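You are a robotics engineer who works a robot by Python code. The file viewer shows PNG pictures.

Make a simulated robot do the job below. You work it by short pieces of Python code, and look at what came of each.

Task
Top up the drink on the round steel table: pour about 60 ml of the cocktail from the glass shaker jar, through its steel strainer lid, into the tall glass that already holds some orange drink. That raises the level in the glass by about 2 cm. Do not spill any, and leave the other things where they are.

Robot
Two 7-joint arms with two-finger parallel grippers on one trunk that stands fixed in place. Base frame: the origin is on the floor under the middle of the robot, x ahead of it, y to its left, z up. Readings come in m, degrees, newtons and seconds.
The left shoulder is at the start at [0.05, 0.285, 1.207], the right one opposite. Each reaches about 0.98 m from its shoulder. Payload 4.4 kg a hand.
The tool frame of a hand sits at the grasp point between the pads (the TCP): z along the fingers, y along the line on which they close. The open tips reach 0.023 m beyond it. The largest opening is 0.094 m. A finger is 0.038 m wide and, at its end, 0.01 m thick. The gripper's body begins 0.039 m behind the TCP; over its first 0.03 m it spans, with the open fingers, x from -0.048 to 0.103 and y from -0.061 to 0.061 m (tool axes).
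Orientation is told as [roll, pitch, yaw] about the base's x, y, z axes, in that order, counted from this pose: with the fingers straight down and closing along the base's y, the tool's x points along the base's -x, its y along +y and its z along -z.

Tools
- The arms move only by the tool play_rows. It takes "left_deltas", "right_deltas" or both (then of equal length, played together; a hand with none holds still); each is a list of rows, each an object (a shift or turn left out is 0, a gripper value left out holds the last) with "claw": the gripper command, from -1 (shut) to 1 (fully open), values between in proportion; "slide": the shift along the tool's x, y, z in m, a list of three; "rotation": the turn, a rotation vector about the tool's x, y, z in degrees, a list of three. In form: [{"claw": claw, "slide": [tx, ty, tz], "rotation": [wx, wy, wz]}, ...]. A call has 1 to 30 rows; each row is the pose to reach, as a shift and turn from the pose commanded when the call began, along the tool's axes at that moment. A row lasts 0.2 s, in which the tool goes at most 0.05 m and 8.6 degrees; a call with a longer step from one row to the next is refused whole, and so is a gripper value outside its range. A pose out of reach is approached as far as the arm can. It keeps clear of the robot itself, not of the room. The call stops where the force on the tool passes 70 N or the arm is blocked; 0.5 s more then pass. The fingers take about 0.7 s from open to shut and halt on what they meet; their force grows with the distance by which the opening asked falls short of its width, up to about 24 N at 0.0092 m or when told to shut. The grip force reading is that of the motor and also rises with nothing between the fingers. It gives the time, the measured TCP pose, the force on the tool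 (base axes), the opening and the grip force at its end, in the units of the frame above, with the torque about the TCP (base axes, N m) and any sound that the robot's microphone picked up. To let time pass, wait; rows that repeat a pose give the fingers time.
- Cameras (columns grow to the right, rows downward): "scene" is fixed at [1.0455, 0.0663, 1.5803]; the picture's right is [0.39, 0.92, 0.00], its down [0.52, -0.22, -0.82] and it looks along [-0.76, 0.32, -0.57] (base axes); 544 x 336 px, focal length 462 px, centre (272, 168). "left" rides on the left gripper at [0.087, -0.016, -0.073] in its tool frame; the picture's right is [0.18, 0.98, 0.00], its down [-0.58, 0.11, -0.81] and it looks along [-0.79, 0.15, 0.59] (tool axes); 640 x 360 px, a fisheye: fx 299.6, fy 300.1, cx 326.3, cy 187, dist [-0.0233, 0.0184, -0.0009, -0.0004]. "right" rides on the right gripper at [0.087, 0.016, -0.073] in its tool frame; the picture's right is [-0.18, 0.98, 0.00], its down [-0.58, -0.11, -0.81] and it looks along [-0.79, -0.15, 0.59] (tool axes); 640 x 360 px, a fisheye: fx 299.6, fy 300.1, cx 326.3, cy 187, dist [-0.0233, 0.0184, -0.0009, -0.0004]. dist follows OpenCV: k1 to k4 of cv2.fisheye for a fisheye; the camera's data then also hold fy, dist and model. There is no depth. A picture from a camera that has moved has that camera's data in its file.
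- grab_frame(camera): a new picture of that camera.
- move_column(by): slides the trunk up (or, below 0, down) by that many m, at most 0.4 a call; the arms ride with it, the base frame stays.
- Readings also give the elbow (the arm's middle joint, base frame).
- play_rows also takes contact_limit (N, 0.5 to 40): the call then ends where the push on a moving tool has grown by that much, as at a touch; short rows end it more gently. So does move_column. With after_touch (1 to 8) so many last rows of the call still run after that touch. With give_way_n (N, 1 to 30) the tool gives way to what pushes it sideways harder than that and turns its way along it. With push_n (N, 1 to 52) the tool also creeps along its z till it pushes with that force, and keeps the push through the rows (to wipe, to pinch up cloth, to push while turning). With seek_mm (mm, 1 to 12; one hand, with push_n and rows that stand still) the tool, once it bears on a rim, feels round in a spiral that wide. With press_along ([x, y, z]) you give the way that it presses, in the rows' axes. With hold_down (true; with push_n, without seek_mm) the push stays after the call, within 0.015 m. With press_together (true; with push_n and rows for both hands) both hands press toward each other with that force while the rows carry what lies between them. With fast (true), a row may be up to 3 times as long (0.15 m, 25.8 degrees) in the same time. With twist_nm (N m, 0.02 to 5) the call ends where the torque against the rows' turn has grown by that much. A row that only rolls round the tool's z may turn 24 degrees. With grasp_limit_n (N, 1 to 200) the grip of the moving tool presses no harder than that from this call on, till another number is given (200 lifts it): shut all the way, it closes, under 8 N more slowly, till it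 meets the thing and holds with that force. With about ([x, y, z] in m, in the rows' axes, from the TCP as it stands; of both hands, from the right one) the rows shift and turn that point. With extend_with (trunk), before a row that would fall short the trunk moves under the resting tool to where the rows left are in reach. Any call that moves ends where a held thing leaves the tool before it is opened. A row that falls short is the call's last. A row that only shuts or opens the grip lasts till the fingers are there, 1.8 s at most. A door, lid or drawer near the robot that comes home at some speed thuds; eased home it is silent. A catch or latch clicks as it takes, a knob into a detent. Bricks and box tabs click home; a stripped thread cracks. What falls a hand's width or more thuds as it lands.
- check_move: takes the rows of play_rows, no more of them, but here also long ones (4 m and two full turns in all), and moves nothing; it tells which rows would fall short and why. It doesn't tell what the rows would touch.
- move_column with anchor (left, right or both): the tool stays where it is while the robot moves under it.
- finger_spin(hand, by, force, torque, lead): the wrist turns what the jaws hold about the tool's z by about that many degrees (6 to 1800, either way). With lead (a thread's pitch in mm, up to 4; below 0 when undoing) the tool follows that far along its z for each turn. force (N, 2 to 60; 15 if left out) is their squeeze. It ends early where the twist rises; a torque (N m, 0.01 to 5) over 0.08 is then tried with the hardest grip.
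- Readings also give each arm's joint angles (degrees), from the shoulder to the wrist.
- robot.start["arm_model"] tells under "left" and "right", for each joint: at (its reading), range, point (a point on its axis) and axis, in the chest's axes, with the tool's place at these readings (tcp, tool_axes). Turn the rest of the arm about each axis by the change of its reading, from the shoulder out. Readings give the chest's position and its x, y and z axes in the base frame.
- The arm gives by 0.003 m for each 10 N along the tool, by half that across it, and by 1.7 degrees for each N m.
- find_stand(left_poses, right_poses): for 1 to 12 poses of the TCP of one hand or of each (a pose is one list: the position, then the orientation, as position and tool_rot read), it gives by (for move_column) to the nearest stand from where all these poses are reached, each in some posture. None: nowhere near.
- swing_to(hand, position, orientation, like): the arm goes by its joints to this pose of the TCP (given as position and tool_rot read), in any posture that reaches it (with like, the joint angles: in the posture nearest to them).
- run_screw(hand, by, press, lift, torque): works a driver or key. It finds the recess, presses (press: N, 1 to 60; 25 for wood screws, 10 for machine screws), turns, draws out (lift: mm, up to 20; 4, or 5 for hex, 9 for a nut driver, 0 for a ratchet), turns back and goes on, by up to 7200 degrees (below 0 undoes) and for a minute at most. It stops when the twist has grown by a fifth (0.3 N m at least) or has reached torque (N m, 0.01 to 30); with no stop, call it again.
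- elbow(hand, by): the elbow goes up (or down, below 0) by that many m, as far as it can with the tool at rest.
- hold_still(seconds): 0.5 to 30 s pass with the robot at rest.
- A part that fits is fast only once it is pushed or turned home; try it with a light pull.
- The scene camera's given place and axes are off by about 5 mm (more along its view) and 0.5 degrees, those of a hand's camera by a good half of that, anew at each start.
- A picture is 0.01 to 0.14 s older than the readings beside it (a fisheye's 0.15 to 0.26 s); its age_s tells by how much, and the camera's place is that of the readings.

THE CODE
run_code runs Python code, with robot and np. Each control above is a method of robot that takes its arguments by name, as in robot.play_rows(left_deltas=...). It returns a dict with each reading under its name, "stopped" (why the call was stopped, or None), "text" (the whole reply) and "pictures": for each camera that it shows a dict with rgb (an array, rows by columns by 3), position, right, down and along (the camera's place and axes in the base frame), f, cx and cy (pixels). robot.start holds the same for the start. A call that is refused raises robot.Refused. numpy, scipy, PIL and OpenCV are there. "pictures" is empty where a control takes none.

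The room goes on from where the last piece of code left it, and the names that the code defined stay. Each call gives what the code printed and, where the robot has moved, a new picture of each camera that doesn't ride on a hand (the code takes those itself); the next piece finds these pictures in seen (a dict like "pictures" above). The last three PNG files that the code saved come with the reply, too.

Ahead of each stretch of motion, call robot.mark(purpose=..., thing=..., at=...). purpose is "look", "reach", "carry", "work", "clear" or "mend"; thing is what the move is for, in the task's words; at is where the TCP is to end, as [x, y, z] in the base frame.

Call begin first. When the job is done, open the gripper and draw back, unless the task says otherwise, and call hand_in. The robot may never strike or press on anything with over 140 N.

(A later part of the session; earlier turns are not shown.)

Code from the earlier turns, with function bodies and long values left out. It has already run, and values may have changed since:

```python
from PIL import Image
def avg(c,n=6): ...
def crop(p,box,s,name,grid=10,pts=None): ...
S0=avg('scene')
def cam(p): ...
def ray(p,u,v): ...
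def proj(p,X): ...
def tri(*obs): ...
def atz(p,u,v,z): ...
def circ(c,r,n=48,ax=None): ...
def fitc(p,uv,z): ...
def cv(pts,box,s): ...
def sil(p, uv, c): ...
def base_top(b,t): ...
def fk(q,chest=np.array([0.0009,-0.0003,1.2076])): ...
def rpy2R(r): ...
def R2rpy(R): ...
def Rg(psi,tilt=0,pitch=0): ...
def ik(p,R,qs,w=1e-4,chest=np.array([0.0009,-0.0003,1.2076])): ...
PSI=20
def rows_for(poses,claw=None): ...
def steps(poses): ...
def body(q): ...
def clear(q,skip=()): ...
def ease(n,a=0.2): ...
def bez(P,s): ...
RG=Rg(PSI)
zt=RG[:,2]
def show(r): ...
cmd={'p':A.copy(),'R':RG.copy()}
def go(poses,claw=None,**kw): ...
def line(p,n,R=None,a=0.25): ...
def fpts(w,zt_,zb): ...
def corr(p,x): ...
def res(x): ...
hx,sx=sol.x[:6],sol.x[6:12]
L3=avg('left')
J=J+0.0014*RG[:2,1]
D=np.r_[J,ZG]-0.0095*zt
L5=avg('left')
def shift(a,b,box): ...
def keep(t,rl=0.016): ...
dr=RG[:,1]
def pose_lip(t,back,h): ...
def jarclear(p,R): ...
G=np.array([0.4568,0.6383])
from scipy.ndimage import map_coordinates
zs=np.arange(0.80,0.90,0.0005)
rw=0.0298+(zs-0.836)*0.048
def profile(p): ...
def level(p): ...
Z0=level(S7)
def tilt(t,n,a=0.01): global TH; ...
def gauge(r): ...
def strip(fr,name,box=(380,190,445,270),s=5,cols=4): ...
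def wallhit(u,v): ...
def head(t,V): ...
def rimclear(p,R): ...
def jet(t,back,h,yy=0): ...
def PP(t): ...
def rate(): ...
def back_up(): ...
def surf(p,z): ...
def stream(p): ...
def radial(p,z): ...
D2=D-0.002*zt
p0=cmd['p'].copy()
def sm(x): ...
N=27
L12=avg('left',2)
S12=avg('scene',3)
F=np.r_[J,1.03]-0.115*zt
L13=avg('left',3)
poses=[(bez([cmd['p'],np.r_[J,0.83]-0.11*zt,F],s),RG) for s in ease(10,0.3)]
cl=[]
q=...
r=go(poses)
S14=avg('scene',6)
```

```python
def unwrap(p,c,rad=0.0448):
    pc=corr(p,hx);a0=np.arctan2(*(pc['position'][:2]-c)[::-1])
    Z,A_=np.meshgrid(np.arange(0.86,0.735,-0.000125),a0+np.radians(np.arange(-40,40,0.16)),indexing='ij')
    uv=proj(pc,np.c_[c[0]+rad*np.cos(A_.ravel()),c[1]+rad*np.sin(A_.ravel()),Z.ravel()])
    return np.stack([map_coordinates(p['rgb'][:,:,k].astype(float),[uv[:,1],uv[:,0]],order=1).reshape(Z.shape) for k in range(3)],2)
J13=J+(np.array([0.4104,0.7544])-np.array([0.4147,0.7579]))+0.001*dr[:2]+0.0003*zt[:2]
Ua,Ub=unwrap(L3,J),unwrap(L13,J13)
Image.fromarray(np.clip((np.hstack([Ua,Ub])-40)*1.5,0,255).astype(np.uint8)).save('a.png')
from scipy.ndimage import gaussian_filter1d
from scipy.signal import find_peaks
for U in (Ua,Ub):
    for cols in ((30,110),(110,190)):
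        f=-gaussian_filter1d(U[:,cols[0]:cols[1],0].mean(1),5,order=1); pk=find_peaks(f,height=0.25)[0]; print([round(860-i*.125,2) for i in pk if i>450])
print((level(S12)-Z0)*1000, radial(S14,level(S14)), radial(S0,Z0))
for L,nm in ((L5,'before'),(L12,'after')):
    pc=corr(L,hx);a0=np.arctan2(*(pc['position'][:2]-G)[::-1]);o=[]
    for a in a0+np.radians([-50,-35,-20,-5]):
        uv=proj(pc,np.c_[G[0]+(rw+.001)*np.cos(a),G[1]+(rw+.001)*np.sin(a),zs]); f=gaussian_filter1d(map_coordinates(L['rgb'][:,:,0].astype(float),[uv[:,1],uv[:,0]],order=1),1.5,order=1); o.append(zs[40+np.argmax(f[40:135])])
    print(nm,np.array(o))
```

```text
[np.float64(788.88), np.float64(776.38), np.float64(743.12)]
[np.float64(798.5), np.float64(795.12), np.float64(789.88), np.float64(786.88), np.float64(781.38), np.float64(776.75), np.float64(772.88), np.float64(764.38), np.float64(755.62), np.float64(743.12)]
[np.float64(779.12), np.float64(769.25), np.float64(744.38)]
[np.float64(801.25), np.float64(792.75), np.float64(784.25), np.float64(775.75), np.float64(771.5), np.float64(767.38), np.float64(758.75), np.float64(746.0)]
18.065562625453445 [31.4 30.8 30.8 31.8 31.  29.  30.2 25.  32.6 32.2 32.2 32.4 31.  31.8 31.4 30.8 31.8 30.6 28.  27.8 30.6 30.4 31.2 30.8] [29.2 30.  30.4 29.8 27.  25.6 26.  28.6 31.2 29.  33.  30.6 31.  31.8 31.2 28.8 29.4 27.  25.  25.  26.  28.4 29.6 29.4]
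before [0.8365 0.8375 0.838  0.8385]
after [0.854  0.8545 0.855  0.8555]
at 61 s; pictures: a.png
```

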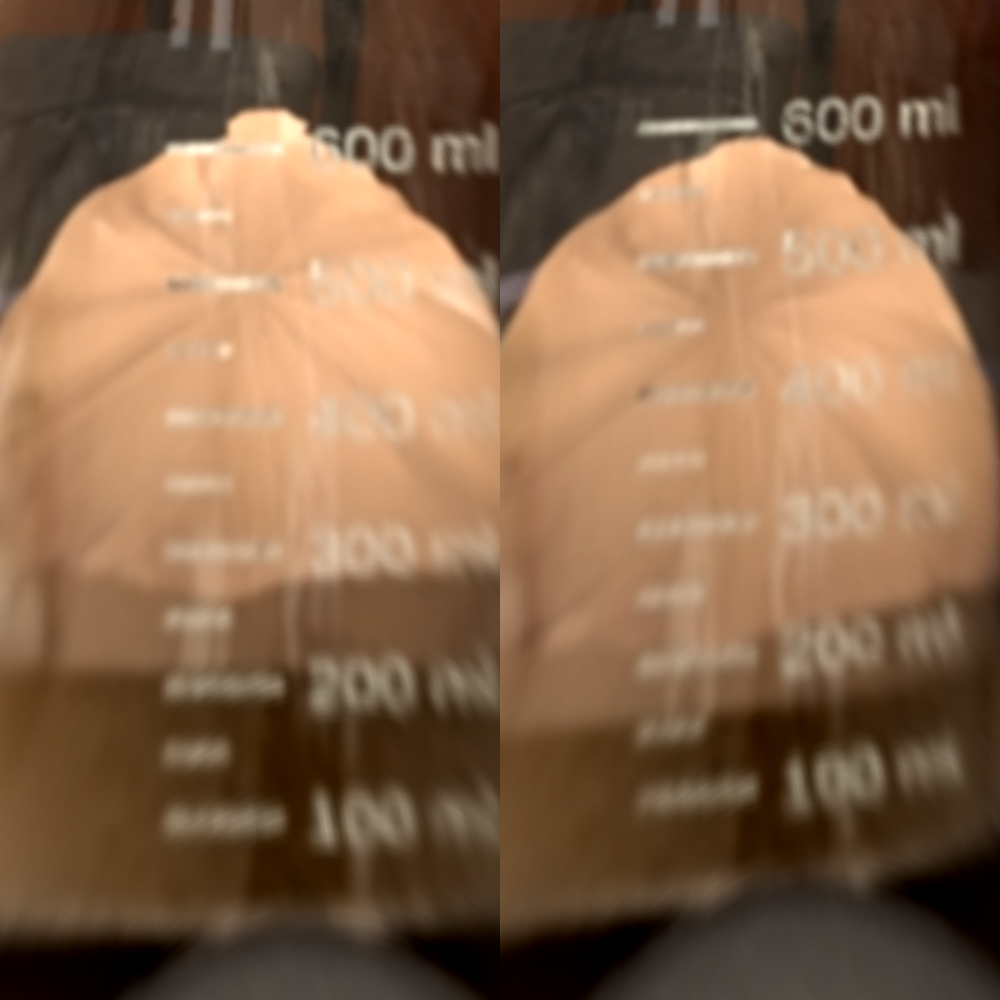

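Request:
hand_in()

```text
Handed in.
```

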